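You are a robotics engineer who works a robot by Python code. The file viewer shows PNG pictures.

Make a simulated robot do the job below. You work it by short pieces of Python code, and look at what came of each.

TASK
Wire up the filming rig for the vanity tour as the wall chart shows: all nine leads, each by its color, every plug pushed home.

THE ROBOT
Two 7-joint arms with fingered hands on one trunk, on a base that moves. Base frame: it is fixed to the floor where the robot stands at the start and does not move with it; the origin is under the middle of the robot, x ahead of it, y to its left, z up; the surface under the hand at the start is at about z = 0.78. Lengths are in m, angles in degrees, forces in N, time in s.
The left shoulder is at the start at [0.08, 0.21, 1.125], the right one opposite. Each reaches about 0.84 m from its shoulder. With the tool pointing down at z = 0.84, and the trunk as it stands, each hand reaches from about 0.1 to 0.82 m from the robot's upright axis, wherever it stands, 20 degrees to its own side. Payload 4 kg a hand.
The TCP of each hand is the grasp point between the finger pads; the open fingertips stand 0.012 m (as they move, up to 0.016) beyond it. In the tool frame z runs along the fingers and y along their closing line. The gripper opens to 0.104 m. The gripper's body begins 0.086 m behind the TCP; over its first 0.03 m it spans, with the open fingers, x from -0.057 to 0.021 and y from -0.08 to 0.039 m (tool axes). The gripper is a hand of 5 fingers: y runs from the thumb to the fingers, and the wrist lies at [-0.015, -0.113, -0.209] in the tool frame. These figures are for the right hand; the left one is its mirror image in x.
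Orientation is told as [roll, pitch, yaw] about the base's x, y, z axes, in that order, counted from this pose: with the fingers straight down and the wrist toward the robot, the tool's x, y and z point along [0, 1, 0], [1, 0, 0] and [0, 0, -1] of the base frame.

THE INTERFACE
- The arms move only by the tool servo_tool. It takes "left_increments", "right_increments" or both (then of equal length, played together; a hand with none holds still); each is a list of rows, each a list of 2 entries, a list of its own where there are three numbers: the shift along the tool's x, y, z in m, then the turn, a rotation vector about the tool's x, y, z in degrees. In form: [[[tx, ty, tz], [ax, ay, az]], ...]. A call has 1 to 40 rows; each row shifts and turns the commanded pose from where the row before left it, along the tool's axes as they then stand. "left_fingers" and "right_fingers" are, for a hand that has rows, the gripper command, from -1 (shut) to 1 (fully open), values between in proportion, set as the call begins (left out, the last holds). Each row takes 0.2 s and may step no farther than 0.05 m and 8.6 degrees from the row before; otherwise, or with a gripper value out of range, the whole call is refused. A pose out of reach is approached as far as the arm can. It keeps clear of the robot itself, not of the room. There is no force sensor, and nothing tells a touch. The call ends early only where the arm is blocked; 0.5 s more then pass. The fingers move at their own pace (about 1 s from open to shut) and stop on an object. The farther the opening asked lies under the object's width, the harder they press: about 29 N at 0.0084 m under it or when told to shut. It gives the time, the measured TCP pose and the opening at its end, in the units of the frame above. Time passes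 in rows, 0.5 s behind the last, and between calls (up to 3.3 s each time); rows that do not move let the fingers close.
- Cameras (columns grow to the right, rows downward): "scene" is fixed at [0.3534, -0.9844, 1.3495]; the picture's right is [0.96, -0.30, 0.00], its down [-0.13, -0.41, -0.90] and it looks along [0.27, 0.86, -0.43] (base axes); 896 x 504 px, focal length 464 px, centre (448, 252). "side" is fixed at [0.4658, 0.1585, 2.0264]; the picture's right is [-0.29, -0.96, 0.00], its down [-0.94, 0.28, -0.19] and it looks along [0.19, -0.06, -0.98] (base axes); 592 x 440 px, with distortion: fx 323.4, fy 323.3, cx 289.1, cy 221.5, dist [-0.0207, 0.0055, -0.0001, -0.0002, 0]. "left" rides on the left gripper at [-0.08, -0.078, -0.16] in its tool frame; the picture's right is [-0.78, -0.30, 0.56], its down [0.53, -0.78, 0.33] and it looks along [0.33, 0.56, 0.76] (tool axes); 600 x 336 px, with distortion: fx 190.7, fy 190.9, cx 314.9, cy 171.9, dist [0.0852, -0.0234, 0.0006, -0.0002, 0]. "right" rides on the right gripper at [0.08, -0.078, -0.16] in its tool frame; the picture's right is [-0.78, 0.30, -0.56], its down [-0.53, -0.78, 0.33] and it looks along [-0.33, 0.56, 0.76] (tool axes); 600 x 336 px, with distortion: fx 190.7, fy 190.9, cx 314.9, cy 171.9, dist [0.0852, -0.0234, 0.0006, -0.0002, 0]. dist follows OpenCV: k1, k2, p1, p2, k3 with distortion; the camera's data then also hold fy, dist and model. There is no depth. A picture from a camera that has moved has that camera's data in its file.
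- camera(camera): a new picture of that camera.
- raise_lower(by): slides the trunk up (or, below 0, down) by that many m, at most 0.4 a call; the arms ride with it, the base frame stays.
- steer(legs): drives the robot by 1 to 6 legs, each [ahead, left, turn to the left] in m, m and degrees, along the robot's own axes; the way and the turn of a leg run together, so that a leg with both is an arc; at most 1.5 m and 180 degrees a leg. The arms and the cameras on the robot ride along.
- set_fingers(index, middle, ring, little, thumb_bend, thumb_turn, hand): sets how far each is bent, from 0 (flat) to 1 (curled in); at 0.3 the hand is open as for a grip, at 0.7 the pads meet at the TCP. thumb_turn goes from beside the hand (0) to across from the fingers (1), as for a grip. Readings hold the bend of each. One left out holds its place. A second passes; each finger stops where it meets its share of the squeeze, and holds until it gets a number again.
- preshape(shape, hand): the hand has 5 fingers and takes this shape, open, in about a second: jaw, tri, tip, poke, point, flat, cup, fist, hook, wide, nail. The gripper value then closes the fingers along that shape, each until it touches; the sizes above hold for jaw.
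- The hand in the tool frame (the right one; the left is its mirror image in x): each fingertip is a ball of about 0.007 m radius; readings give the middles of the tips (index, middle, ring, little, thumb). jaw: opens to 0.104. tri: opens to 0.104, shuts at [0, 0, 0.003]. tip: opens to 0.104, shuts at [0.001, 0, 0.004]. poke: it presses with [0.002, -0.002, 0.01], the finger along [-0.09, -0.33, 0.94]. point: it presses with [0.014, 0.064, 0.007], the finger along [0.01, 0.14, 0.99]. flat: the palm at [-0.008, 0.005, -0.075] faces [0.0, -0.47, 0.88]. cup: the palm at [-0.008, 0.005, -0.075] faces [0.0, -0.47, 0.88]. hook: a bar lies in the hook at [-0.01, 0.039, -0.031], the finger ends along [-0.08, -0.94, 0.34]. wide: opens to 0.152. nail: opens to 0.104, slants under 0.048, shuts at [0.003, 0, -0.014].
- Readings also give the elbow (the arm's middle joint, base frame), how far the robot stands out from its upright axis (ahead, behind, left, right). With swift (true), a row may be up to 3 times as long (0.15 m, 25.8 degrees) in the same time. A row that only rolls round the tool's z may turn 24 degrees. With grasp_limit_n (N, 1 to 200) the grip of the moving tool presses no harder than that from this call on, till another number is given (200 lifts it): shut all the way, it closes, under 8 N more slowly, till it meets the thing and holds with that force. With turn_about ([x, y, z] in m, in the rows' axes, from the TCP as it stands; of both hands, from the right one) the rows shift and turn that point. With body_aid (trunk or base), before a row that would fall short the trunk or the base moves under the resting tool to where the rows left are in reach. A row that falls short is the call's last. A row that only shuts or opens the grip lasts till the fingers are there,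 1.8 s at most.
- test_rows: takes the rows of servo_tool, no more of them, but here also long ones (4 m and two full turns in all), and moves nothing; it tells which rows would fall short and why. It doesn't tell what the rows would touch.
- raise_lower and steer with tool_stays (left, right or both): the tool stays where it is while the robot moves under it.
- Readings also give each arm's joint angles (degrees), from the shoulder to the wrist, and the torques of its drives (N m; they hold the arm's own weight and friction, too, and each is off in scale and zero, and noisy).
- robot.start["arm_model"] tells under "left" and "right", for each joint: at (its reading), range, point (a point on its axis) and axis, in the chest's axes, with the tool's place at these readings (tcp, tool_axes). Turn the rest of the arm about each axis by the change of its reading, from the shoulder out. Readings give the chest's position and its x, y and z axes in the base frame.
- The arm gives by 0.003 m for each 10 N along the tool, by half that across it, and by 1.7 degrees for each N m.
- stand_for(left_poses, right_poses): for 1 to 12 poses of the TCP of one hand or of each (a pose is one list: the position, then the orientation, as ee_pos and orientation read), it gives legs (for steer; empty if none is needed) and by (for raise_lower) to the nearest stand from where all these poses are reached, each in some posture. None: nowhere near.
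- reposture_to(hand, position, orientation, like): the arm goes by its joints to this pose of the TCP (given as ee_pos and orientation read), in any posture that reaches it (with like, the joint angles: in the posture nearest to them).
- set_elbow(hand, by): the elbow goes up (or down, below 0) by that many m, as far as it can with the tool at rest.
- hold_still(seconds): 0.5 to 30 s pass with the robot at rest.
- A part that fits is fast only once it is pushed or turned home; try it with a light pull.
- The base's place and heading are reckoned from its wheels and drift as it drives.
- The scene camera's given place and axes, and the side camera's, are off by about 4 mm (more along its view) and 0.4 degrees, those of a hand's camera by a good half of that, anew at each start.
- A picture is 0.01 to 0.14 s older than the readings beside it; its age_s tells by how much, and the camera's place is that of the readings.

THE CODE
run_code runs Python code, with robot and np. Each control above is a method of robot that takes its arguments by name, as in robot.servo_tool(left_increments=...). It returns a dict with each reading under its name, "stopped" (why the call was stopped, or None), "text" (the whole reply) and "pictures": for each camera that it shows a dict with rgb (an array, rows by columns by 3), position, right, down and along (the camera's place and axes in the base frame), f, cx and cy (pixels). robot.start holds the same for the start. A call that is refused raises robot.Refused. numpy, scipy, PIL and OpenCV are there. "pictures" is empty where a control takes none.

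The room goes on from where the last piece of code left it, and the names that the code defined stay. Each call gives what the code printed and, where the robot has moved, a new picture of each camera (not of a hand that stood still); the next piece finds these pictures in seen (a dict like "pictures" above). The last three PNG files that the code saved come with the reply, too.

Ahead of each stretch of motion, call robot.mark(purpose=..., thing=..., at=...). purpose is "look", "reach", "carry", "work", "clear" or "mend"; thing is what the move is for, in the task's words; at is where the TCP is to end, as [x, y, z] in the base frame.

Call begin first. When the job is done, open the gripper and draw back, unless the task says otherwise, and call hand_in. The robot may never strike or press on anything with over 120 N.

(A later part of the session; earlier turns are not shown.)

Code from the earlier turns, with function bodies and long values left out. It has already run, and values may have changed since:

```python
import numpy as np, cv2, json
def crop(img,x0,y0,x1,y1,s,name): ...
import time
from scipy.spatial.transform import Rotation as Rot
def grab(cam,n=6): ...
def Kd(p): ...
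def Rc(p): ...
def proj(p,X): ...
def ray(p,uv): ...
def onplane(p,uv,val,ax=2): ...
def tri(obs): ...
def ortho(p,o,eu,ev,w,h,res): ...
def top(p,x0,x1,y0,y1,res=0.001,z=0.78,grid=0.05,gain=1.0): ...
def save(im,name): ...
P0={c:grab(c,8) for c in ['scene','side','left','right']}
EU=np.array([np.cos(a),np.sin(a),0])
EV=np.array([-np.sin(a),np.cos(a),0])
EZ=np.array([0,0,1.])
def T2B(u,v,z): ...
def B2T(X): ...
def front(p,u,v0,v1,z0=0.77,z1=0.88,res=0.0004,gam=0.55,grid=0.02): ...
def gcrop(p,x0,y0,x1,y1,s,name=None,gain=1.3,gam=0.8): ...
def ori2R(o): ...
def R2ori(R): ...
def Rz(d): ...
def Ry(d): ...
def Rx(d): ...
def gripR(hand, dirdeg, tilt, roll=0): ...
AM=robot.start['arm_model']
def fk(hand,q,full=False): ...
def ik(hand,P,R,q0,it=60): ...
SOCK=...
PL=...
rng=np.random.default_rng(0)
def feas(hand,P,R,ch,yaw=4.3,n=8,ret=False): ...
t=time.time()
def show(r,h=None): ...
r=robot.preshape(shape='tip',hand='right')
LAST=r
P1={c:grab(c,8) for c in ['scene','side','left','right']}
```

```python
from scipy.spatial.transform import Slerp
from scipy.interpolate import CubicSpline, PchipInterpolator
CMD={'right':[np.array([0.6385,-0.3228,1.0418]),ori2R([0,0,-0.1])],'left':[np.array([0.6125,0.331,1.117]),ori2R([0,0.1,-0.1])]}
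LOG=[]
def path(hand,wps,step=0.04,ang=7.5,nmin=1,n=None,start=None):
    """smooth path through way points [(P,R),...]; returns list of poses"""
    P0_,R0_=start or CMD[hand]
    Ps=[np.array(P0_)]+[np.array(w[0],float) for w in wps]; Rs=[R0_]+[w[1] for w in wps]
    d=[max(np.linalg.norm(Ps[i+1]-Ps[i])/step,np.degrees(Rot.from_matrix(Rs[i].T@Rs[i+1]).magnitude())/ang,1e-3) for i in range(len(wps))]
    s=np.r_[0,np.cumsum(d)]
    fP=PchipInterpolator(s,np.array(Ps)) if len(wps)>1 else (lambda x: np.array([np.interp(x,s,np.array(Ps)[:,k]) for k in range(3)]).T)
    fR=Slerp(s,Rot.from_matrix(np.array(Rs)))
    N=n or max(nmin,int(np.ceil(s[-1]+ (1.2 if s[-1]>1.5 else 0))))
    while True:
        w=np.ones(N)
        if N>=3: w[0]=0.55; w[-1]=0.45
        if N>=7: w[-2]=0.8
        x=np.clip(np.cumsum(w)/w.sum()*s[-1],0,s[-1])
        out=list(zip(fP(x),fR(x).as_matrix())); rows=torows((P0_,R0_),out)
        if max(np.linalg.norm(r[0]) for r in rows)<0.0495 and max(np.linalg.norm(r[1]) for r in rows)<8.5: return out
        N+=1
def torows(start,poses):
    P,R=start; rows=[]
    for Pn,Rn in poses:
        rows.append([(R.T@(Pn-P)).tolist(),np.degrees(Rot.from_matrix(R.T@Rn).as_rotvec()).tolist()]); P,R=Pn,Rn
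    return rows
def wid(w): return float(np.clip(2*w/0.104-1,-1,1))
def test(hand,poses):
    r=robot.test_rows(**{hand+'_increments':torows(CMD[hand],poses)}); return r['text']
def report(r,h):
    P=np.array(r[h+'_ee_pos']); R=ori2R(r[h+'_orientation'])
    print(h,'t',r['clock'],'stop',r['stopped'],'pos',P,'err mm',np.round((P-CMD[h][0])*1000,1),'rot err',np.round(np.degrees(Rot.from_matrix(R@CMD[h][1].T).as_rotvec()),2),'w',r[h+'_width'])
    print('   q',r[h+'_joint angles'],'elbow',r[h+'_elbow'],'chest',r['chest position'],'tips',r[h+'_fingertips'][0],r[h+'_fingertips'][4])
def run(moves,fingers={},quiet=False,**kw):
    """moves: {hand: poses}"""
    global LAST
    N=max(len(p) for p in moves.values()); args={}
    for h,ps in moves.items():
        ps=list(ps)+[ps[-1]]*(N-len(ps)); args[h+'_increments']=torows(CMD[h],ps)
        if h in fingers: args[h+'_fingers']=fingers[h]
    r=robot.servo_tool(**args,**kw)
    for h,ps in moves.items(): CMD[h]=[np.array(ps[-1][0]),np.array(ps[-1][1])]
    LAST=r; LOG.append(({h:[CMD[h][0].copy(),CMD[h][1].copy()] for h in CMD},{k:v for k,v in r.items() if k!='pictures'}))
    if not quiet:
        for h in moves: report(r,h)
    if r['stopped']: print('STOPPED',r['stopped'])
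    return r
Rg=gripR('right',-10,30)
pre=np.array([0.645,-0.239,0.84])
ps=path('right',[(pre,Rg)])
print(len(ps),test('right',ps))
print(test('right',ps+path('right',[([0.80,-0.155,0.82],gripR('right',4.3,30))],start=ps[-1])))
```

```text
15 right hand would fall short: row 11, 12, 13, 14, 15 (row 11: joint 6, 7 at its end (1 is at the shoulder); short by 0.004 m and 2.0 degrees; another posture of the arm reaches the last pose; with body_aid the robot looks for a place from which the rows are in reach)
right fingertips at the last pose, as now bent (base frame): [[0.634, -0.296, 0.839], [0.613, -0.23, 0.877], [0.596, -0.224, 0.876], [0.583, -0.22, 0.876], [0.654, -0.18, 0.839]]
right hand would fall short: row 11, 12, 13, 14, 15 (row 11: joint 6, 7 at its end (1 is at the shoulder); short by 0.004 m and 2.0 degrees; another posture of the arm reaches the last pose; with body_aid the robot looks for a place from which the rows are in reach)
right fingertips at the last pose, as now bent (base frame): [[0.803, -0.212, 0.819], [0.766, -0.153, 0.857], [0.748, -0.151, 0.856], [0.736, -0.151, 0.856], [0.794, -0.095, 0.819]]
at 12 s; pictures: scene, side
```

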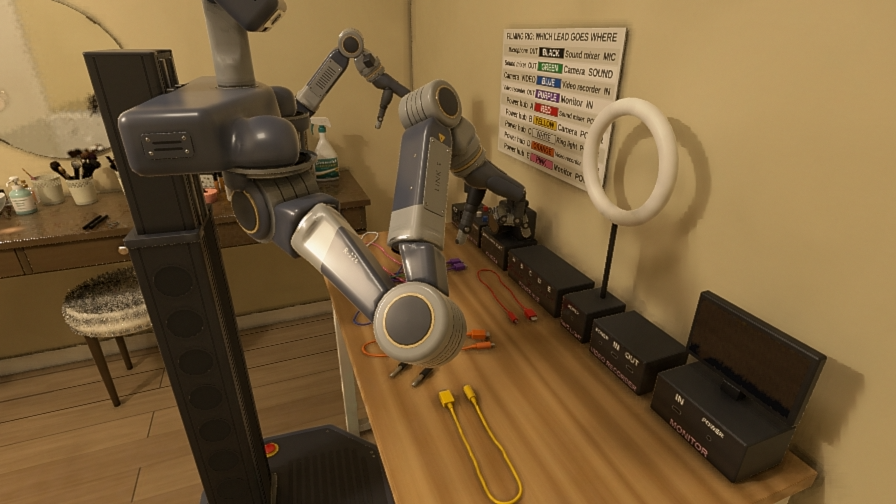

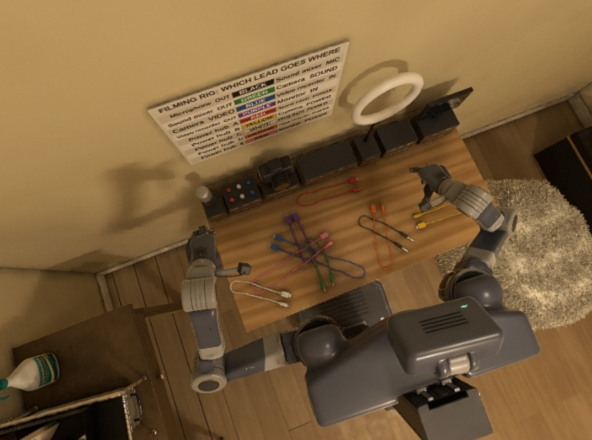

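```python
def sols(hand,P,R,ch,n=40,yaw=0):
    Pc=Rz(-yaw)@(np.array(P)-ch); Rc_=Rz(-yaw)@R; rg=np.array(AM[hand]['range']); out=[]
    for k in range(n):
        q0=rng.uniform(rg[:,0],rg[:,1]); q0[0]=rng.uniform(-30,100); q0[1]=rng.uniform(30,120); q0[2]=rng.uniform(-100,100); q0[3]=90
        q,e=ik(hand,Pc,Rc_,q0,50)
        if e<1e-3:
            el=fk(hand,q,True)[2][3]+ch; out.append((q,el))
    return out
CH=np.array([0.2234,-0.082,1.126])
np.set_printoptions(suppress=True,linewidth=200,precision=4)
for name,P,R in [('orU',[0.645,-0.239,0.79],gripR('right',-10,30)),('D',[0.80,-0.155,0.82],gripR('right',4.3,30)),('monPOW',[0.85,-0.63,0.82],gripR('right',4.3,30)),('yeU',[0.53,-0.40,0.79],gripR('right',90,30)),('180',[0.6,-0.30,0.79],gripR('right',180,30))]:
    s=sols('right',P,R,CH,40); print(name)
    s=[x for x in s if x[1][2]>0.93]
    s.sort(key=lambda x:(x[0][5]>0,x[0][2]))
    for q,el in s[::max(1,len(s)//10)]: print('  ',np.round(q).astype(int),np.round(el,2))
```

```text
orU
   [  -6  103 -144  101   85  -80 -146] [ 0.59 -0.27  1.21]
   [  12   82 -120  101   61 -107 -154] [ 0.59 -0.37  1.1 ]
   [  13   82 -119  101   60 -107 -154] [ 0.59 -0.38  1.09]
   [  14   79 -117  101   57 -110 -156] [ 0.58 -0.38  1.08]
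   [  85  -62  -76  101 -102  -60  113] [ 0.26 -0.03  0.99]
   [-96  55  99 101 -96 -67 111] [ 0.25 -0.05  0.96]
   [ -81   90  127  101 -146  -34  136] [0.33 0.01 1.14]
   [  -6  103 -144  101  -95   80   34] [ 0.59 -0.27  1.21]
   [   6   91 -128  101 -109   97   31] [ 0.6  -0.34  1.15]
   [   8   89 -126  101 -111   99   30] [ 0.6  -0.35  1.13]
   [   9   88 -125  101 -112  100   29] [ 0.6  -0.35  1.13]
   [  12   83 -120  101 -118  106   27] [ 0.59 -0.37  1.1 ]
   [  14   80 -118  101 -122  109   25] [ 0.59 -0.38  1.08]
   [  14   80 -118  101 -122  109   25] [ 0.59 -0.38  1.08]
   [  14   79 -117  101 -122  110   24] [ 0.58 -0.38  1.08]
   [  14   79 -117  101 -123  110   24] [ 0.58 -0.38  1.08]
   [-82  89 127 101  36  34 -45] [0.33 0.01 1.14]
   [-75  97 135 101  14  30 -29] [ 0.36 -0.    1.18]
D
   [   4   75  -97   71   38 -103  165] [ 0.59 -0.33  1.05]
   [-69  59  74  71 -95 -68 106] [ 0.37 -0.05  0.97]
   [ -70   65   84   71 -104  -62  107] [ 0.37 -0.03  1.  ]
   [ -70   74   96   71 -119  -54  111] [ 0.38 -0.01  1.04]
   [ -66   88  116   71 -149  -43  124] [ 0.41 -0.01  1.12]
   [   3   79 -104   71 -134  100  -12] [ 0.6  -0.33  1.08]
   [   4   73  -96   71 -144  104  -16] [ 0.59 -0.33  1.04]
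   [   4   66  -85   71 -156  108  -23] [ 0.57 -0.33  1.  ]
   [-68  57  71  71  88  70 -74] [ 0.38 -0.06  0.96]
   [-70  64  82  71  77  63 -73] [ 0.37 -0.03  0.99]
   [-65  91 120  71  24  41 -52] [ 0.41 -0.01  1.14]
   [-54 102 144  71 -17  40 -27] [ 0.46 -0.05  1.21]
monPOW
   [  0  61  69  60 -53 -45  42] [ 0.56 -0.27  0.97]
   [ -1  65  76  60 -58 -42  38] [ 0.57 -0.27  0.99]
   [ -1  65  77  60 -58 -42  38] [ 0.57 -0.27  1.  ]
   [ -2  72  90  60 -67 -35  32] [ 0.59 -0.26  1.04]
   [  0  84 111  60 -82 -24  26] [ 0.6  -0.27  1.1 ]
   [  3  90 123  60 -93 -17  25] [ 0.6  -0.29  1.14]
   [  3  90 123  60 -93 -17  25] [ 0.6  -0.29  1.14]
   [   6   94  131   60 -104  -12   28] [ 0.6  -0.31  1.16]
   [  47   99 -144   60 -113   35  -40] [ 0.49 -0.51  1.19]
   [  48   98 -141   60 -114   36  -41] [ 0.49 -0.52  1.18]
   [  53   92 -126   60 -124   43  -48] [ 0.47 -0.54  1.15]
   [  54   91 -124   60 -125   44  -49] [ 0.46 -0.55  1.14]
   [  60   72  -90   60 -148   58  -67] [ 0.43 -0.55  1.04]
   [  59   66  -80   60 -156   60  -73] [ 0.42 -0.54  1.  ]
   [  58   63  -73   60 -160   62  -77] [ 0.42 -0.53  0.98]
   [  58   62  -72   60 -161   62  -78] [ 0.42 -0.53  0.98]
   [  -2   78  100   60  106   30 -151] [ 0.6  -0.26  1.07]
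   [  11   99  144   60   39    6 -128] [ 0.59 -0.34  1.19]
   [  11   99  144   60   40    6 -128] [ 0.59 -0.34  1.19]
yeU
   [  98  102 -144  112 -161  -17  -91] [ 0.25 -0.58  1.2 ]
   [  98  102 -144  112 -161  -17  -91] [ 0.25 -0.58  1.2 ]
   [  98  102 -144  112 -161  -17  -91] [ 0.25 -0.58  1.2 ]
   [  98  102 -144  112 -161  -17  -91] [ 0.25 -0.58  1.2 ]
   [  98  102 -144  112 -161  -17  -91] [ 0.25 -0.58  1.2 ]
   [   5   77  121  112  -48 -112 -116] [ 0.6  -0.3   1.07]
   [   5   77  121  112  -48 -112 -115] [ 0.6  -0.3   1.07]
   [   8   81  124  112  -53 -107 -119] [ 0.6  -0.32  1.09]
   [  16   92  133  112  -64  -95 -127] [ 0.59 -0.36  1.15]
   [  17   93  133  112  -65  -94 -127] [ 0.59 -0.37  1.16]
   [  27  102  144  112  -74  -82 -132] [ 0.56 -0.42  1.21]
   [ 104   98 -138  112  -10   16  114] [ 0.22 -0.58  1.18]
   [-51 -62  67 112 -86  51 166] [ 0.12 -0.49  0.99]
   [  6  78 122 112 130 110  63] [ 0.6  -0.31  1.08]
   [  8  81 124 112 126 107  61] [ 0.6  -0.32  1.09]
   [ 13  88 129 112 120 100  56] [ 0.6  -0.34  1.13]
   [ 23  98 139 112 110  87  50] [ 0.58 -0.39  1.19]
   [ 27 102 144 112 106  82  48] [ 0.56 -0.42  1.21]
180
   [  50   85 -118   72  140  -78  -74] [ 0.48 -0.53  1.11]
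   [ 55  68 -95  72 115 -92 -64] [ 0.45 -0.53  1.02]
   [ 55  62 -87  72 107 -97 -62] [ 0.44 -0.52  0.98]
   [  55   60  -84   72  104 -100  -61] [ 0.43 -0.51  0.97]
   [ -18   83  116   72  -90 -110 -135] [ 0.58 -0.18  1.1 ]
   [ -15   89  125   72  -99 -103 -134] [ 0.59 -0.2   1.13]
   [  -6   98  143   72 -117  -91 -130] [ 0.59 -0.25  1.18]
   [  38   98 -143   72  -10   71   89] [ 0.53 -0.48  1.18]
   [ 55  70 -98  72 -62  90 115] [ 0.45 -0.53  1.03]
   [ 55  64 -90  72 -70  96 118] [ 0.44 -0.52  0.99]
   [ 55  61 -85  72 -75  98 119] [ 0.44 -0.52  0.98]
   [ 55  60 -83  72 -76 100 119] [ 0.43 -0.51  0.97]
   [ 54  55 -76  72 -83 105 120] [ 0.43 -0.5   0.95]
   [-19  81 113  72  93 112  45] [ 0.58 -0.18  1.09]
   [-19  81 113  72  93 112  45] [ 0.58 -0.18  1.09]
   [-18  83 116  72  90 109  45] [ 0.58 -0.18  1.1 ]
   [ -6  98 143  72  63  91  50] [ 0.59 -0.25  1.18]
   [ -6  98 144  72  63  91  50] [ 0.59 -0.25  1.18]
   [ -5  98 144  72  63  90  50] [ 0.59 -0.25  1.19]
at 12 s; pictures: none, as the robot has not moved
```

```python
def rotm(ax,deg):
    a=np.radians(deg); K=np.array([[0,-ax[2],ax[1]],[ax[2],0,-ax[0]],[-ax[1],ax[0],0]]); return np.eye(3)+np.sin(a)*K+(1-np.cos(a))*K@K
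def pk1(w,u,v):
    u=u-w*(w@u); v=v-w*(w@v); return np.degrees(np.arctan2(w@np.cross(u,v),u@v))
def pk2(w1,w2,u,v):
    c=w1@w2; al=(c*(w2@u)-w1@v)/(c*c-1); be=(c*(w1@v)-w2@u)/(c*c-1); cr=np.cross(w1,w2)
    g2=(u@u-al*al-be*be-2*al*be*c)/(cr@cr)
    if g2<0: return []
    return [(pk1(w1,z,v),pk1(w2,u,z)) for z in [al*w1+be*w2+s*np.sqrt(g2)*cr for s in (1,-1)]]
GE={}
for h in AM:
    m=AM[h]; ax=[np.array(x)/np.linalg.norm(x) for x in m['axis']]; pt=[np.array(x) for x in m['point']]
    Rt=np.array(m['tool_axes']).T; U_,_,V_=np.linalg.svd(Rt); Rt=U_@V_
    q4=np.arange(2,147.1,0.5); dd=np.array([np.linalg.norm(rotm(ax[3],x-m['at'][3])@(pt[5]-pt[3])+pt[3]-pt[1]) for x in q4]); i0=dd.argmax()
    GE[h]=dict(ax=ax,pt=pt,Rt=Rt,wt=Rt.T@(pt[5]-np.array(m['tcp'])),at=np.array(m['at']),rg=np.array(m['range']),q4=q4[i0:],dd=dd[i0:])
def wrap(x): return (np.array(x)+180)%360-180
def allik(h,P,R,ch,dq=6):
    g=GE[h]; ax=g['ax'];pt=g['pt'];at=g['at']; W=np.array(P)-ch+R@g['wt']; d=np.linalg.norm(W-pt[1])
    if d>g['dd'][0] or d<g['dd'][-1]: return []
    q4=np.interp(-d,-g['dd'],g['q4']); R4=rotm(ax[3],q4-at[3]); w4=R4@(pt[5]-pt[3])+pt[3]-pt[1]; out=[]
    for q3 in np.arange(-144,145,dq):
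        R3=rotm(ax[2],q3-at[2]); u=R3@w4; v=(W-pt[1])*np.linalg.norm(u)/d
        for d1,d2 in pk2(ax[0],ax[1],u,v):
            q1,q2=wrap([at[0]+d1,at[1]+d2])
            if abs(q1)>107 or not 0<q2<124: continue
            R123=rotm(ax[0],d1)@rotm(ax[1],d2)@R3; el=R123@(pt[3]-pt[1])+pt[1]+ch
            Rw=(R123@R4).T@R@g['Rt'].T
            for d5,d6 in pk2(ax[4],ax[5],ax[6],Rw@ax[6]):
                R7=(rotm(ax[4],d5)@rotm(ax[5],d6)).T@Rw; d7=pk1(ax[6],ax[5],R7@ax[5])
                q=np.r_[q1,q2,q3,q4,wrap(at[4:]+[d5,d6,d7])]
                mg=np.minimum(q-g['rg'][:,0],g['rg'][:,1]-q).min()
                out.append((q,el,mg))
    return out
def best(h,P,R,ch,br=1,out_=True):
    s=[x for x in allik(h,P,R,ch) if x[0][5]*br>=0 and x[1][2]>0.95 and (not out_ or x[0][2]<0)]
    return max(s,key=lambda x:x[2]) if s else None
for zc in [1.126,1.2,1.26]:
    ch=np.array([0.2234,-0.082,zc]); print('zc',zc)
    for h,ks in [('right',['A','B','C','D','E','ring','recPOW','recOUT','monPOW']),('left',['mic','mixOUT','camSND','camVID','A','B'])]:
        for br in (1,-1):
            o=[]
            for k in ks:
                b=best(h,T2B(0.805,SOCK[k],0.818),gripR(h,4.3,30),ch,br); o.append('%s:%s'%(k,'--' if b is None else int(b[2])))
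            for k,v in PL.items():
                b=best(h,[v[0],v[1],0.79],gripR(h,v[2],30),ch,br); o.append('%s:%s'%(k,'--' if b is None else int(b[2])))
            print(' ',h,br,' '.join(o))
```

```text
zc 1.126
  right 1 A:23 B:24 C:25 D:26 E:27 ring:28 recPOW:27 recOUT:27 monPOW:32 redU:-- redB:-- orU:16 orB:15 yeU:4 yeB:9 bk1:27 bk2:24 gr1:21 gr2:21 pu1:10 pu2:20 bl1:30 bl2:31 piU:0 piB:8 whU:-- whB:--
  right -1 A:12 B:10 C:11 D:11 E:12 ring:19 recPOW:27 recOUT:36 monPOW:51 redU:-- redB:-- orU:16 orB:15 yeU:3 yeB:8 bk1:27 bk2:24 gr1:49 gr2:45 pu1:10 pu2:8 bl1:20 bl2:21 piU:0 piB:8 whU:-- whB:--
  left 1 mic:27 mixOUT:27 camSND:25 camVID:22 A:21 B:21 redU:26 redB:18 orU:19 orB:18 yeU:-- yeB:-- bk1:19 bk2:27 gr1:33 gr2:28 pu1:21 pu2:21 bl1:15 bl2:15 piU:-13 piB:-10 whU:3 whB:--
  left -1 mic:30 mixOUT:17 camSND:10 camVID:6 A:6 B:8 redU:65 redB:61 orU:1 orB:8 yeU:-- yeB:-- bk1:45 bk2:56 gr1:33 gr2:36 pu1:9 pu2:9 bl1:15 bl2:15 piU:21 piB:15 whU:3 whB:--
zc 1.2
  right 1 A:28 B:27 C:27 D:27 E:28 ring:27 recPOW:21 recOUT:21 monPOW:27 redU:-- redB:-- orU:15 orB:15 yeU:3 yeB:9 bk1:27 bk2:24 gr1:21 gr2:21 pu1:-- pu2:10 bl1:30 bl2:27 piU:-- piB:9 whU:-- whB:--
  right -1 A:24 B:23 C:23 D:22 E:21 ring:25 recPOW:33 recOUT:41 monPOW:47 redU:-- redB:-- orU:15 orB:15 yeU:0 yeB:5 bk1:27 bk2:24 gr1:53 gr2:51 pu1:-- pu2:10 bl1:35 bl2:35 piU:-- piB:8 whU:-- whB:--
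  left 1 mic:20 mixOUT:21 camSND:27 camVID:26 A:26 B:26 redU:15 redB:6 orU:23 orB:7 yeU:-- yeB:-- bk1:14 bk2:21 gr1:27 gr2:33 pu1:21 pu2:21 bl1:15 bl2:16 piU:-5 piB:2 whU:2 whB:--
  left -1 mic:36 mixOUT:23 camSND:15 camVID:14 A:18 B:19 redU:60 redB:69 orU:15 orB:7 yeU:-- yeB:-- bk1:51 bk2:66 gr1:27 gr2:33 pu1:9 pu2:9 bl1:15 bl2:16 piU:9 piB:3 whU:2 whB:--
zc 1.26
  right 1 A:11 B:27 C:33 D:29 E:27 ring:26 recPOW:22 recOUT:18 monPOW:23 redU:-- redB:-- orU:18 orB:22 yeU:3 yeB:28 bk1:27 bk2:26 gr1:33 gr2:34 pu1:-- pu2:-- bl1:29 bl2:27 piU:-- piB:-- whU:-- whB:--
  right -1 A:11 B:26 C:31 D:32 E:34 ring:41 recPOW:49 recOUT:57 monPOW:35 redU:-- redB:-- orU:18 orB:22 yeU:-3 yeB:28 bk1:27 bk2:26 gr1:56 gr2:51 pu1:-- pu2:-- bl1:30 bl2:37 piU:-- piB:-- whU:-- whB:--
  left 1 mic:19 mixOUT:25 camSND:27 camVID:28 A:30 B:18 redU:7 redB:-2 orU:11 orB:-- yeU:-- yeB:-- bk1:14 bk2:20 gr1:23 gr2:31 pu1:28 pu2:25 bl1:18 bl2:20 piU:3 piB:-- whU:-- whB:--
  left -1 mic:54 mixOUT:42 camSND:32 camVID:28 A:24 B:18 redU:48 redB:59 orU:6 orB:-- yeU:-- yeB:-- bk1:65 bk2:68 gr1:23 gr2:31 pu1:28 pu2:25 bl1:18 bl2:20 piU:9 piB:-- whU:-- whB:--
at 12 s; pictures: none, as the robot has not moved
```

```python
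for n,a_,b_ in [('ringc',(631,161),(388,98)),('ringfoot',(603,295),(366,141)),('mic',(470,163),(204,193)),('monTL',(706,292),(426,108)),('monTR',(824,357),(472,89)),('camtop',(516,199),(273,163))]:
    X,e=tri([(P0['scene'],a_),(P0['side'],b_)]); print(n,np.round(X,3),np.round(B2T(X),3),e)
ch=np.array([0.2234,-0.082,1.20])
pre=np.array([0.64,-0.238,0.86])
s=[x for x in allik('right',pre,Rg,ch) if x[0][5]>0 and x[0][2]<0 and x[1][2]>0.95]
for x in s: print(np.round(x[0]),np.round(x[1],2),round(x[2]))
qa=np.array(LAST['right_joint angles']); qb=max(s,key=lambda x:x[2])[0]
for f in np.linspace(0,1,11):
    P,R,pts,axs=fk('right',qa+(qb-qa)*f,True); print(round(f,1),np.round(P+ch,2),'cam',np.round(P+ch+R@[0.08,-0.078,-0.16],2),'wr',np.round(pts[5]+ch,2))
```

```text
ringc [ 0.914 -0.29   1.141] [ 0.89  -0.358  1.141] [array([-0.5,  0.3]), array([ 0.1, -0.3])]
ringfoot [ 0.906 -0.285  0.86 ] [ 0.882 -0.353  0.86 ] [array([-0.1,  0. ]), array([ 0. , -0.1])]
mic [0.836 0.343 0.989] [0.86  0.279 0.989] [array([ 0.2, -0. ]), array([0. , 0.2])]
monTL [ 0.926 -0.495  0.977] [ 0.886 -0.563  0.977] [array([-4.3,  1.6]), array([ 0.6, -1.9])]
monTR [ 0.941 -0.675  0.983] [ 0.888 -0.744  0.983] [array([-0.6,  0.2]), array([ 0.1, -0.2])]
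camtop [0.882 0.092 0.951] [0.887 0.026 0.951] [array([ 1.7, -0.6]), array([-0. ,  1.3])]
[  -6.  102. -144.  102.  -96.   81.   35.] [ 0.59 -0.27  1.28] 3
[  -1.   98. -138.  102. -101.   87.   34.] [ 0.6  -0.3   1.26] 9
[   3.   93. -132.  102. -106.   93.   33.] [ 0.6  -0.32  1.23] 15
[   8.   88. -126.  102. -112.  100.   31.] [ 0.6  -0.35  1.2 ] 15
[  12.   81. -120.  102. -120.  107.   27.] [ 0.59 -0.37  1.16] 8
[  16.   74. -114.  102. -128.  114.   22.] [ 0.58 -0.39  1.12] 1
[  19.   66. -108.  102. -139.  121.   15.] [ 0.56 -0.4   1.08] -6
[  22.   57. -102.  102. -151.  126.    7.] [ 0.53 -0.41  1.04] -11
[  24.   49.  -96.  102. -164.  129.   -3.] [ 0.5 -0.4  1. ] -14
[  24.   41.  -90.  102. -177.  131.  -13.] [ 0.47 -0.39  0.97] -16
[ 24.  34. -84. 102. 172. 130. -22.] [ 0.45 -0.38  0.95] -15
0.0 [ 0.64 -0.32  1.12] cam [ 0.56 -0.24  1.28] wr [ 0.52 -0.34  1.33]
0.1 [ 0.72 -0.27  1.15] cam [ 0.59 -0.2   1.27] wr [ 0.55 -0.3   1.31]
0.2 [ 0.78 -0.21  1.19] cam [ 0.6  -0.16  1.25] wr [ 0.56 -0.26  1.29]
0.3 [ 0.79 -0.12  1.23] cam [ 0.59 -0.12  1.22] wr [ 0.57 -0.22  1.26]
0.4 [ 0.75 -0.02  1.24] cam [ 0.58 -0.09  1.17] wr [ 0.58 -0.18  1.23]
0.5 [0.67 0.06 1.2 ] cam [ 0.56 -0.08  1.12] wr [ 0.57 -0.16  1.19]
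0.6 [0.58 0.1  1.1 ] cam [ 0.55 -0.09  1.06] wr [ 0.57 -0.13  1.16]
0.7 [0.52 0.07 0.98] cam [ 0.57 -0.12  1.01] wr [ 0.56 -0.11  1.13]
0.8 [ 0.5  -0.03  0.87] cam [ 0.59 -0.15  1.  ] wr [ 0.55 -0.11  1.09]
0.9 [ 0.55 -0.14  0.83] cam [ 0.62 -0.17  1.01] wr [ 0.55 -0.1   1.06]
1.0 [ 0.64 -0.24  0.86] cam [ 0.64 -0.16  1.04] wr [ 0.54 -0.11  1.03]
at 12 s; pictures: none, as the robot has not moved
```

```python
pre=np.array([0.635,-0.237,0.885])
robot.mark(purpose='reach',thing='orange lead, flat plug',at=pre.tolist())
r=robot.raise_lower(by=0.075)
for h in CMD: CMD[h][0]=CMD[h][0]+[0,0,0.075]
report(r,'right'); report(r,'left')
try:
    r=robot.reposture_to(hand='right',position=pre.tolist(),orientation=R2ori(Rg).tolist(),like=[5,90,-128,102,-110,97,32])
    CMD['right']=[pre.copy(),Rg.copy()]; LAST=r; report(r,'right')
except robot.Refused as e: print('refused',e)
```

```text
right t 13.8 stop None pos [ 0.6374 -0.3214  1.1167] err mm [-1.1  1.4 -0.1] rot err [-0.1  0.  -0. ] w 0.0977
   q [54.3, 75.1, -42.8, 121.4, 65.3, -115.3, 42.9] elbow [0.4563, -0.5328, 1.1061] chest [0.2238, -0.0816, 1.1982] tips [-0.0002, 0.0579, 0.0026] [0.0003, -0.0597, 0.0023]
left t 13.8 stop None pos [0.6123 0.3301 1.1913] err mm [-0.2 -0.9 -0.7] rot err [-0.1  0.   0. ] w 0.1033
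   q [86.3, 89.5, -41.3, 100.0, 89.5, -102.0, 12.3] elbow [0.3077, 0.4283, 1.1797] chest [0.2238, -0.0816, 1.1982] tips [-0.0065, 0.0581, 0.0031] [-0.0002, -0.0585, 0.0027]
right t 20.6 stop None pos [ 0.6338 -0.2372  0.8843] err mm [-1.2 -0.2 -0.7] rot err [ 0.13  0.18 -0.2 ] w 0.0977
   q [6.8, 94.3, -126.3, 105.5, -106.5, 98.8, 32.2] elbow [0.5954, -0.3441, 1.2337] chest [0.2245, -0.0803, 1.1999] tips [-0.0002, 0.0579, 0.0026] [0.0003, -0.0597, 0.0023]
at 21 s; pictures: scene, right, left, side
```

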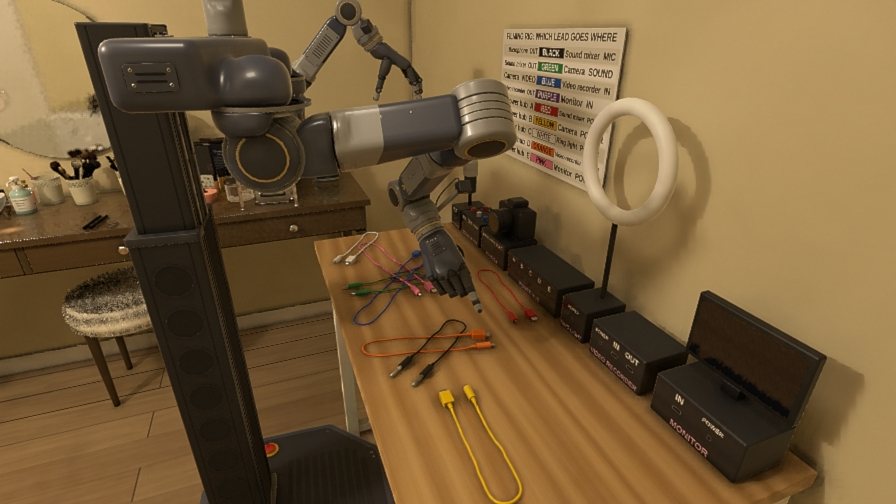

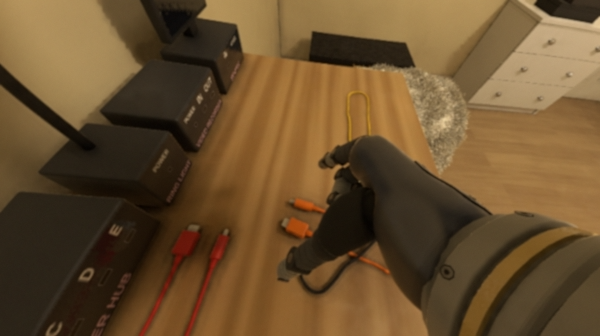

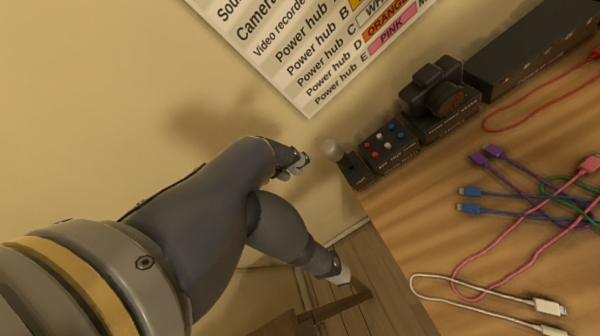

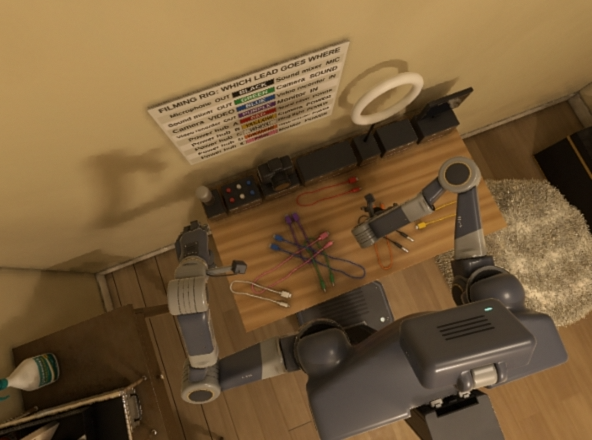

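```python
P2={c:grab(c,8) for c in ['right','left','scene']}
p=P2['right']; R=ori2R(LAST['right_orientation']); print(R.T@(p['position']-LAST['right_ee_pos']),Rg.T@(p['position']-CMD['right'][0]), seen['right']['position'],p['position'])
MR={'right':np.array([[-0.7765,0.2970,-0.5558],[-0.5348,-0.7770,0.3322],[-0.3332,0.5552,0.7621]]),'left':np.array([[-0.7765,-0.2970,0.5558],[0.5348,-0.7770,0.3322],[0.3332,0.5552,0.7621]])}
for h in MR:
    U_,_,V_=np.linalg.svd(MR[h]); MR[h]=U_@V_
MT={'right':np.array([0.08,-0.078,-0.16]),'left':np.array([-0.08,-0.078,-0.16])}
def toolcam(h,p):
    q=dict(p); q['position']=MT[h].copy(); q['right'],q['down'],q['along']=MR[h]; return q
def zoom(p,c,half,s,gain=1.5,gam=0.7):
    x0=int(max(0,round(c[0]-half[0])));y0=int(max(0,round(c[1]-half[1])))
    im=gcrop(p,x0,y0,x0+2*half[0],y0+2*half[1],s,gain=gain,gam=gam).copy()
    f=lambda uv:(np.array(uv)-[x0,y0]+0.5)*s-0.5
    return im,f,(x0,y0)
def ticks(im,o,s,d=10):
    h,w=im.shape[:2]
    for x in range((o[0]//d+1)*d,o[0]+int(w/s),d):
        c=int((x-o[0]+0.5)*s); cv2.line(im,(c,0),(c,8),(0,255,255)); cv2.putText(im,str(x),(c-12,20),0,0.4,(0,255,255),1)
    for y in range((o[1]//d+1)*d,o[1]+int(h/s),d):
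        c=int((y-o[1]+0.5)*s); cv2.line(im,(0,c),(8,c),(0,255,255)); cv2.putText(im,str(y),(10,c+4),0,0.4,(0,255,255),1)
def poly(im,pts,col=(0,255,0),closed=False): cv2.polylines(im,[np.round(np.array(pts)*16).astype(np.int32)],closed,col,1,cv2.LINE_AA,4)
def ball(p,X,r):
    v=X-p['position']; v=v/np.linalg.norm(v); e1=np.cross(v,[0.3,0.5,0.1]); e1/=np.linalg.norm(e1); e2=np.cross(v,e1); t=np.linspace(0,2*np.pi,40)
    return proj(p,X+r*(np.outer(np.cos(t),e1)+np.outer(np.sin(t),e2)))
im,f,o=zoom(p,(320,220),(60,80),8); tc=toolcam('right',p)
for k in range(5): poly(im,f(ball(tc,np.array(LAST['right_fingertips'][k]),0.007)))
ticks(im,o,8); save(im,'a.png')
gcrop(p,0,120,250,336,5.5,'b.png',gain=2,gam=0.65)
save(np.hstack([top(P,0.6,0.7,-0.31,-0.21,0.0002,z=0.786,grid=0.01,gain=1.3) for P in [P2['right'],P1['right'],P2['scene']]]),'c.png')
```

```text
[ 0.08   -0.0791 -0.1608] [ 0.0795 -0.0784 -0.1605] [ 0.6373 -0.1579  1.0637] [ 0.6374 -0.1578  1.0637]
at 26 s; pictures: a.png, b.png, c.png
```

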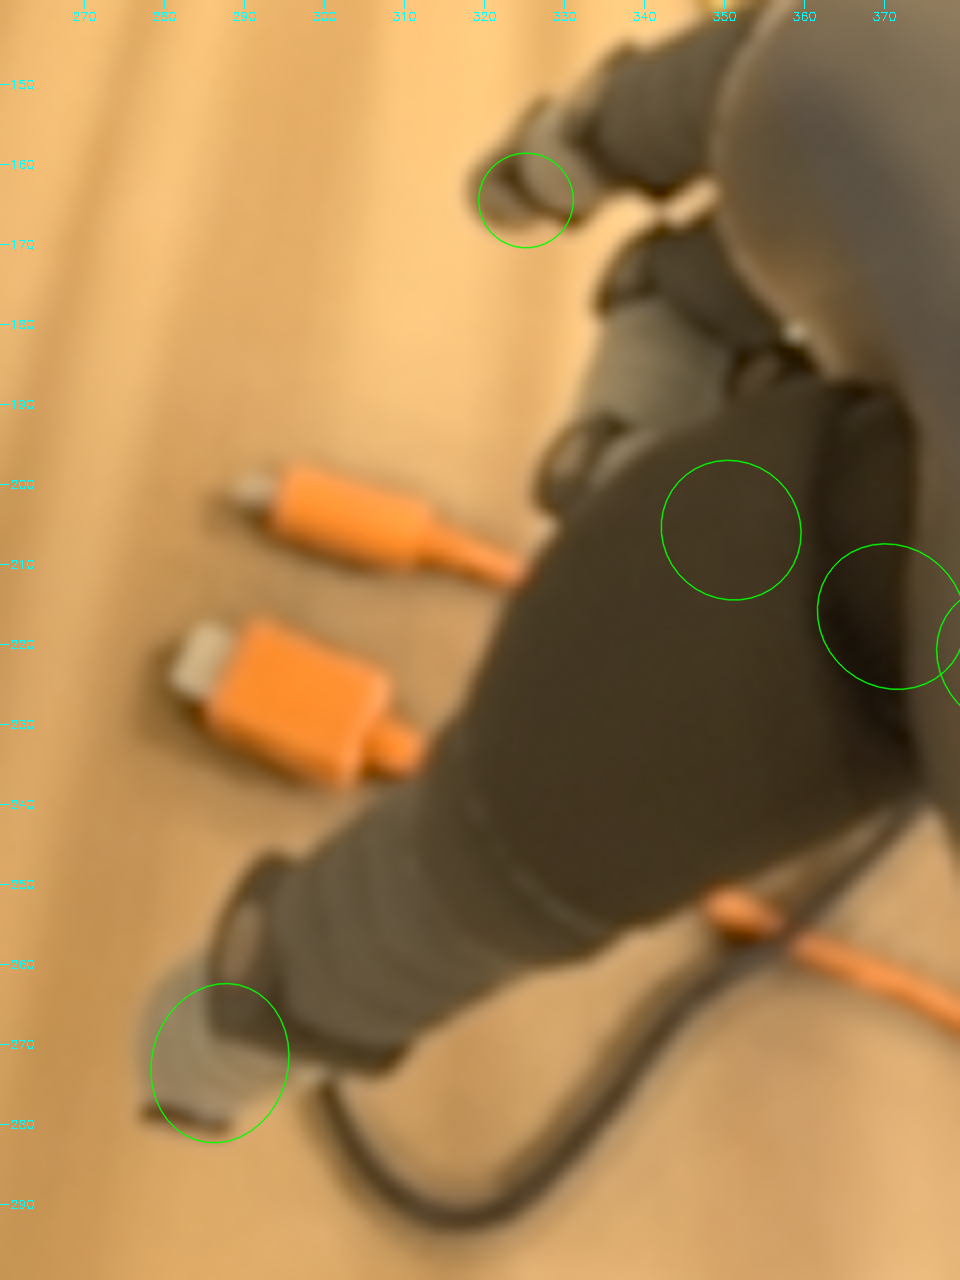

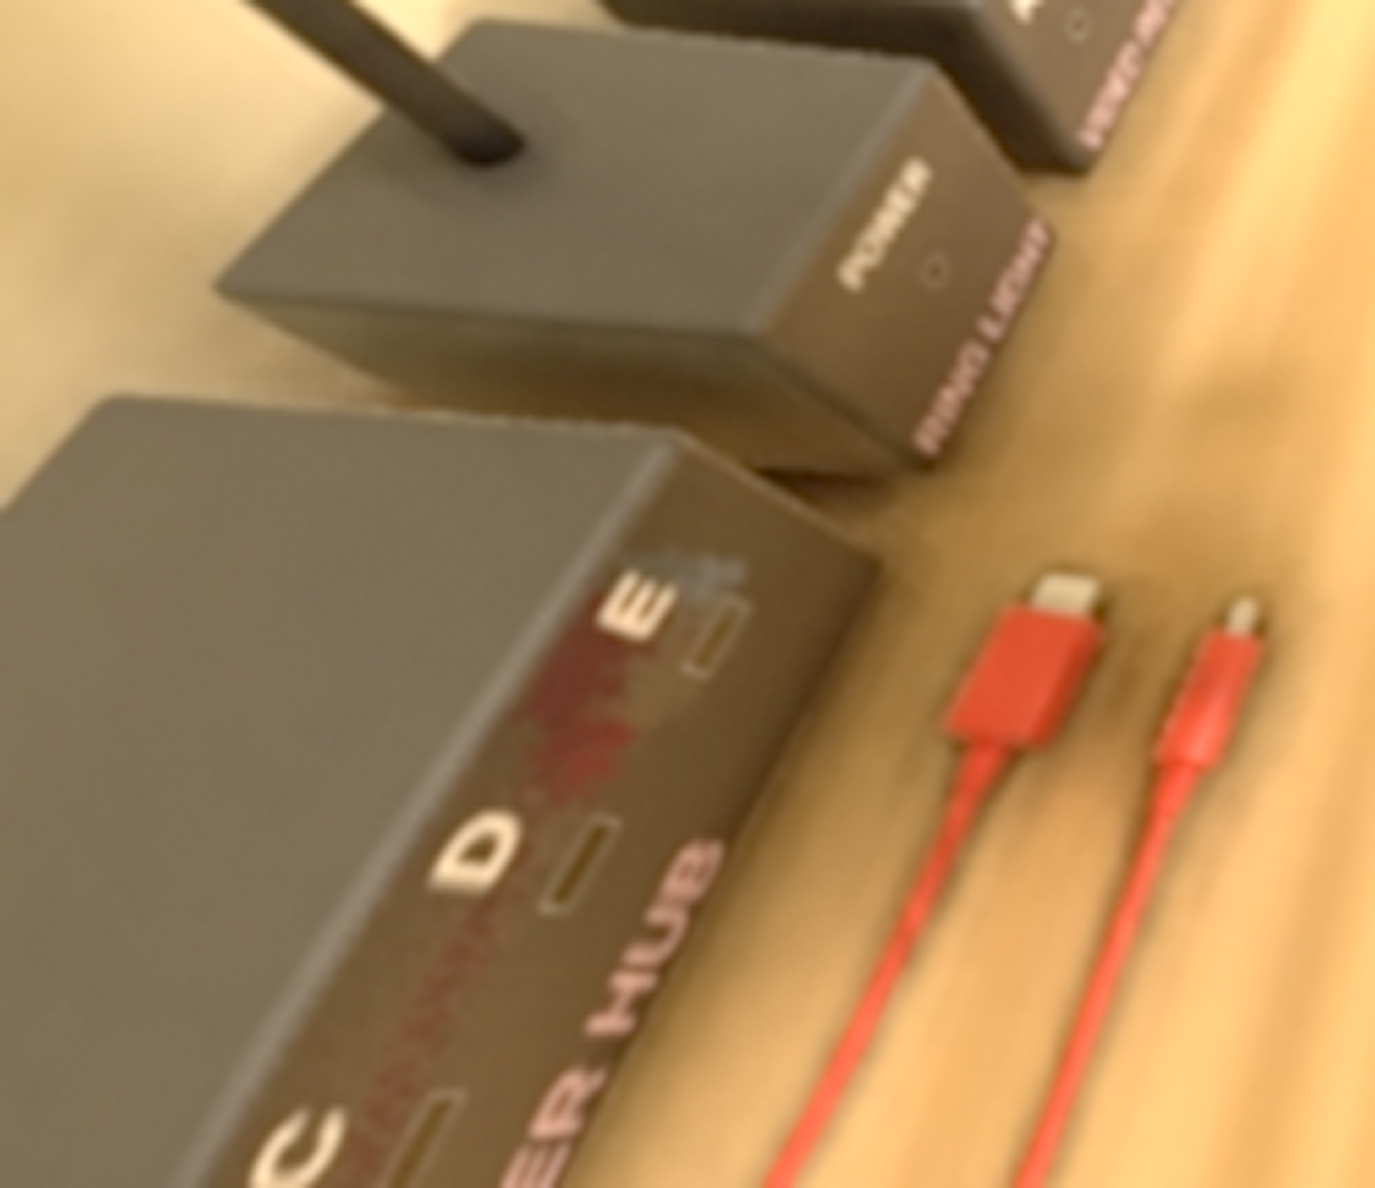

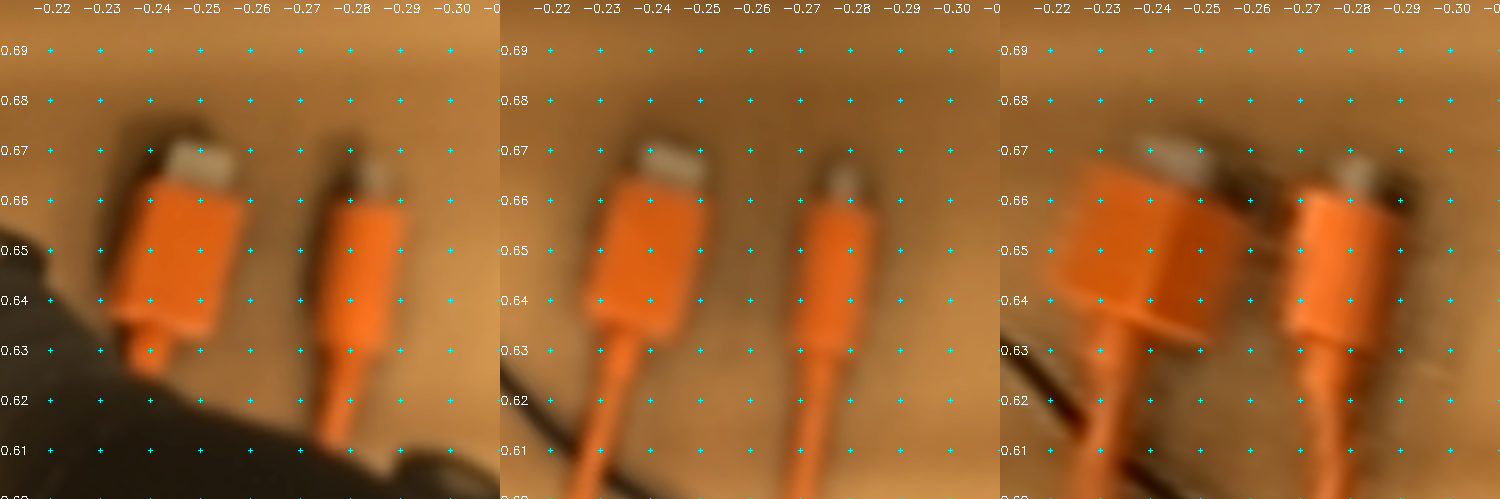

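```python
from scipy.optimize import least_squares
from scipy import ndimage as ndi
VIEWS=[]
def addview(cam,p,tag,stand=1,tips=None):
    v=dict(cam=cam,raw=p,tag=tag,stand=stand,d=np.zeros(6),obs={},cmd=[CMD[cam][0].copy(),CMD[cam][1].copy()] if cam in CMD else None,read={k:x for k,x in LAST.items() if k!='pictures'})
    VIEWS.append(v); return v
for c in ['left','right']: addview(c,P0[c],'P0',0); addview(c,P1[c],'P1'); addview(c,P2[c],'P2')
addview('scene',P0['scene'],'P0')
CAL=dict(he={'left':np.zeros(6),'right':np.zeros(6),'scene':np.zeros(6),'side':np.zeros(6)},odo={0:np.zeros(3)},uf=0.82,ang=4.3)
def setframe():
    global EU,EV
    a=np.radians(CAL['ang']); EU=np.array([np.cos(a),np.sin(a),0]); EV=np.array([-np.sin(a),np.cos(a),0])
def rv(w): return cv2.Rodrigues(np.array(w,float))[0]
def campose(v,d=None,he=None,odo=None):
    p=v['raw']; d=v['d'] if d is None else d; he=CAL['he'][v['cam']] if he is None else he
    R=Rc(p).T; U_,_,V_=np.linalg.svd(R); R=U_@V_
    C=p['position']+R@he[:3]; R=R@rv(he[3:])
    if v['stand']!=1:
        o=CAL['odo'][v['stand']] if odo is None else odo; Q=rv([0,0,o[2]]); c0=np.array([0.2,-0.08,0]); C=Q@(C-c0)+c0+[o[0],o[1],0]; R=Q@R
    C=C+d[:3]; R=rv(d[3:])@R
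    q=dict(p); q['position']=C; q['right'],q['down'],q['along']=R.T; return q
# label patches: name -> [v,z,half width,half height]
PAT={k:[v,0.833,0.021,0.009] for k,v in SOCK.items()}
for k in 'ABCDE': PAT[k][2]=0.012
PAT['monPOW'][2]=0.024; PAT['ring'][2]=0.024
for k,v,w in [('nMic',0.286,0.03),('nMix1',0.20,0.026),('nMix2',0.143,0.026),('nCam',0.022,0.036),('nHub1',-0.157,0.028),('nHub2',-0.205,0.022),('nRing',-0.349,0.036),('nRec1',-0.44,0.026),('nRec2',-0.50,0.04),('nMon',-0.66,0.04)]: PAT[k]=[v,0.7855,w,0.0065]
RES=0.0004
def rect(p,v,z,hw,hh,res=RES,u=None,ch=2):
    w=int(round(hw/res));h=int(round(hh/res)); vv,zz=np.meshgrid(v-np.arange(-w,w+1)*res,z-np.arange(-h,h+1)*res)
    X=(CAL['uf'] if u is None else u)*EU+vv.reshape(-1,1)*EV+zz.reshape(-1,1)*EZ
    uv=proj(p,X).astype(np.float32); im=p['f32'] if ch is None else p['f32'][:,:,ch]
    return cv2.remap(np.ascontiguousarray(im),uv[:,0].reshape(vv.shape),uv[:,1].reshape(vv.shape),cv2.INTER_CUBIC,borderMode=cv2.BORDER_REPLICATE)
HM={}
def handmask(cam):
    if cam not in HM:
        m=np.zeros((336,600),np.uint8)
        pts=np.array([(600,225),(520,207),(480,205),(385,132),(345,136),(314,155),(322,200),(272,265),(275,286),(330,272),(375,245),(420,315),(422,336),(600,336)])
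        if cam=='left': pts=pts.copy(); pts[:,0]=630-pts[:,0]; pts[0,0]=pts[-1,0]=0; pts[0,1]=235
        cv2.fillPoly(m,[pts],1); HM[cam]=m
    return HM[cam]
def vis(v,p,k):
    pv,pz,hw,hh=PAT[k]; X=np.array([T2B(CAL['uf'],pv+a_*hw,pz+b_*hh) for a_ in(-1,0,1) for b_ in(-1,1)])
    Y=(X-p['position'])@Rc(p).T
    if (Y[:,2]<0.03).any() or (np.hypot(Y[:,0],Y[:,1])/Y[:,2]>1.75).any(): return 0
    uv=proj(p,X); H,W=p['rgb'].shape[:2]
    if (uv<1).any() or (uv[:,0]>W-2).any() or (uv[:,1]>H-2).any(): return 0
    if v['cam'] in('left','right') and handmask(v['cam'])[uv[:,1].astype(int),uv[:,0].astype(int)].any(): return 0
    if B2T(p['position'])[0]>CAL['uf']-0.01: return 0
    c=T2B(CAL['uf'],pv,pz); J=(proj(p,[c+EV*1e-3,c+EZ*1e-3])-proj(p,c)); return np.linalg.svd(J)[1][1]
TPL={}
def maketpl(k,v):
    p=campose(v); pv,pz,hw,hh=PAT[k]; TPL[k]=dict(im=rect(p,pv,pz,hw,hh),q=vis(v,p,k),view=v)
def match(v,k,sr=0.006,p=None):
    p=p or campose(v); pv,pz,hw,hh=PAT[k]; t=TPL[k]['im']; n=int(sr/RES)
    im=rect(p,pv,pz,(t.shape[1]//2+n)*RES,(t.shape[0]//2+n)*RES)
    s=cv2.matchTemplate(im,t,cv2.TM_CCOEFF_NORMED); i,j=np.unravel_index(s.argmax(),s.shape)
    if min(i,j)==0 or i==s.shape[0]-1 or j==s.shape[1]-1: return None
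    g=np.array([s[i,j+1]-s[i,j-1],s[i+1,j]-s[i-1,j]])/2; xy=(s[i+1,j+1]+s[i-1,j-1]-s[i+1,j-1]-s[i-1,j+1])/4
    Hs=np.array([[s[i,j+1]+s[i,j-1]-2*s[i,j],xy],[xy,s[i+1,j]+s[i-1,j]-2*s[i,j]]]); dd=np.clip(-np.linalg.solve(Hs,g),-1,1)
    dv=-(j+dd[0]-n)*RES; dz=-(i+dd[1]-n)*RES
    return proj(p,T2B(CAL['uf'],pv+dv,pz+dz))[0],s[i,j],(dv,dz)
for k in PAT:
    qs=[vis(v,campose(v),k) for v in VIEWS]; maketpl(k,VIEWS[int(np.argmax(qs))])
sheet=np.zeros((7*55,4*260),np.uint8)
for i,k in enumerate(PAT):
    t=np.clip(TPL[k]['im']*1.6,0,255).astype(np.uint8); r_,c_=i//4*55,i%4*260; sheet[r_:r_+t.shape[0],c_:c_+t.shape[1]]=t
    cv2.putText(sheet,'%s %.2f'%(TPL[k]['view']['cam'][0]+TPL[k]['view']['tag'],TPL[k]['q']),(c_+185,r_+12),0,0.35,255,1)
save(sheet,'a.png')
for v in VIEWS:
    p=campose(v); o=[]
    for k in PAT:
        if vis(v,p,k)>0.08:
            m=match(v,k,0.014)
            if m: o.append('%s %.2f (%.1f %.1f)'%(k,m[1],m[2][0]*1e3,m[2][1]*1e3))
    print(v['cam'],v['tag'],'; '.join(o))
```

```text
left P0 mic 1.00 (0.0 -0.0); mixMIC 1.00 (-0.0 -0.0); mixOUT 1.00 (-0.0 -0.0); mixPOW 1.00 (0.0 -0.0); camSND 1.00 (0.0 -0.0); camPOW 1.00 (0.0 -0.0); nMic 1.00 (0.0 0.0); nMix1 1.00 (0.0 0.0); nMix2 1.00 (0.0 0.0); nCam 0.87 (-9.1 1.6)
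left P1 mic 0.89 (2.7 -9.0); mixMIC 0.94 (1.5 -8.6); mixOUT 0.86 (0.2 -9.1); mixPOW 0.93 (-0.2 -8.8); camSND 0.94 (-1.8 -8.7); camPOW 0.93 (-1.8 -8.6); C 0.89 (-13.6 -6.4); nMic 0.83 (2.8 -9.9); nMix1 0.68 (0.8 -10.2); nMix2 0.78 (0.4 -9.1); nCam 0.87 (-11.6 -7.1); nHub1 0.86 (-13.1 -6.5); nHub2 0.86 (-7.7 0.1)
left P2 mixPOW 0.80 (-4.7 3.1); camSND 0.82 (8.9 2.5); A 0.43 (-6.1 11.9); B 0.50 (10.9 10.0); D 0.80 (-11.9 -7.5); E 0.87 (-11.4 -8.3); nMic 0.51 (-1.1 4.8); nMix1 0.53 (11.1 7.4); nHub2 0.81 (-12.0 -7.7)
right P0 camVID 0.98 (-5.9 5.5); A 0.97 (-4.8 5.2); B 0.97 (-5.0 5.0); C 1.00 (-0.0 -0.0); D 0.78 (5.5 4.7); E 0.88 (6.9 4.0); ring 0.92 (9.9 4.2); recPOW 0.94 (10.9 3.5); nCam 1.00 (-0.0 0.0); nHub1 1.00 (0.0 0.0); nHub2 0.82 (5.0 6.9); nRing 0.90 (9.1 6.4); nRec1 0.97 (10.5 5.2)
right P1 camVID 1.00 (-0.0 0.0); A 1.00 (-0.0 0.0); B 1.00 (0.0 0.0); C 0.92 (3.5 -6.0); D 0.84 (7.8 -0.4); E 0.92 (8.8 -1.0); ring 0.93 (10.0 -1.5); nCam 0.97 (6.5 -5.7); nHub1 0.96 (4.2 -6.1); nHub2 0.86 (8.1 1.0); nRing 0.78 (8.9 -0.7); nRec1 0.97 (8.3 -0.9)
right P2 D 1.00 (0.0 -0.0); E 1.00 (0.0 -0.0); ring 1.00 (-0.0 0.0); recPOW 1.00 (0.0 0.0); recIN 1.00 (0.0 0.0); nHub2 1.00 (0.0 -0.0); nRing 1.00 (-0.0 -0.0); nRec1 1.00 (0.0 0.0); nRec2 0.70 (9.3 -3.0)
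scene P0 camSND 0.76 (-7.7 -0.8); camVID 0.82 (4.7 6.1); A 0.87 (4.1 4.9); B 0.94 (4.3 5.1); C 0.89 (8.9 0.3); recIN 0.80 (-12.5 2.8); recOUT 1.00 (-0.0 0.0); monIN 1.00 (-0.0 -0.0); monPOW 1.00 (-0.0 0.0); nMix1 0.58 (-9.8 -0.6); nCam 0.78 (7.8 0.2); nHub1 0.82 (9.4 0.4); nHub2 0.85 (13.3 5.9); nRec2 1.00 (-0.0 0.0); nMon 1.00 (-0.0 0.0)
at 26 s; pictures: a.png
```

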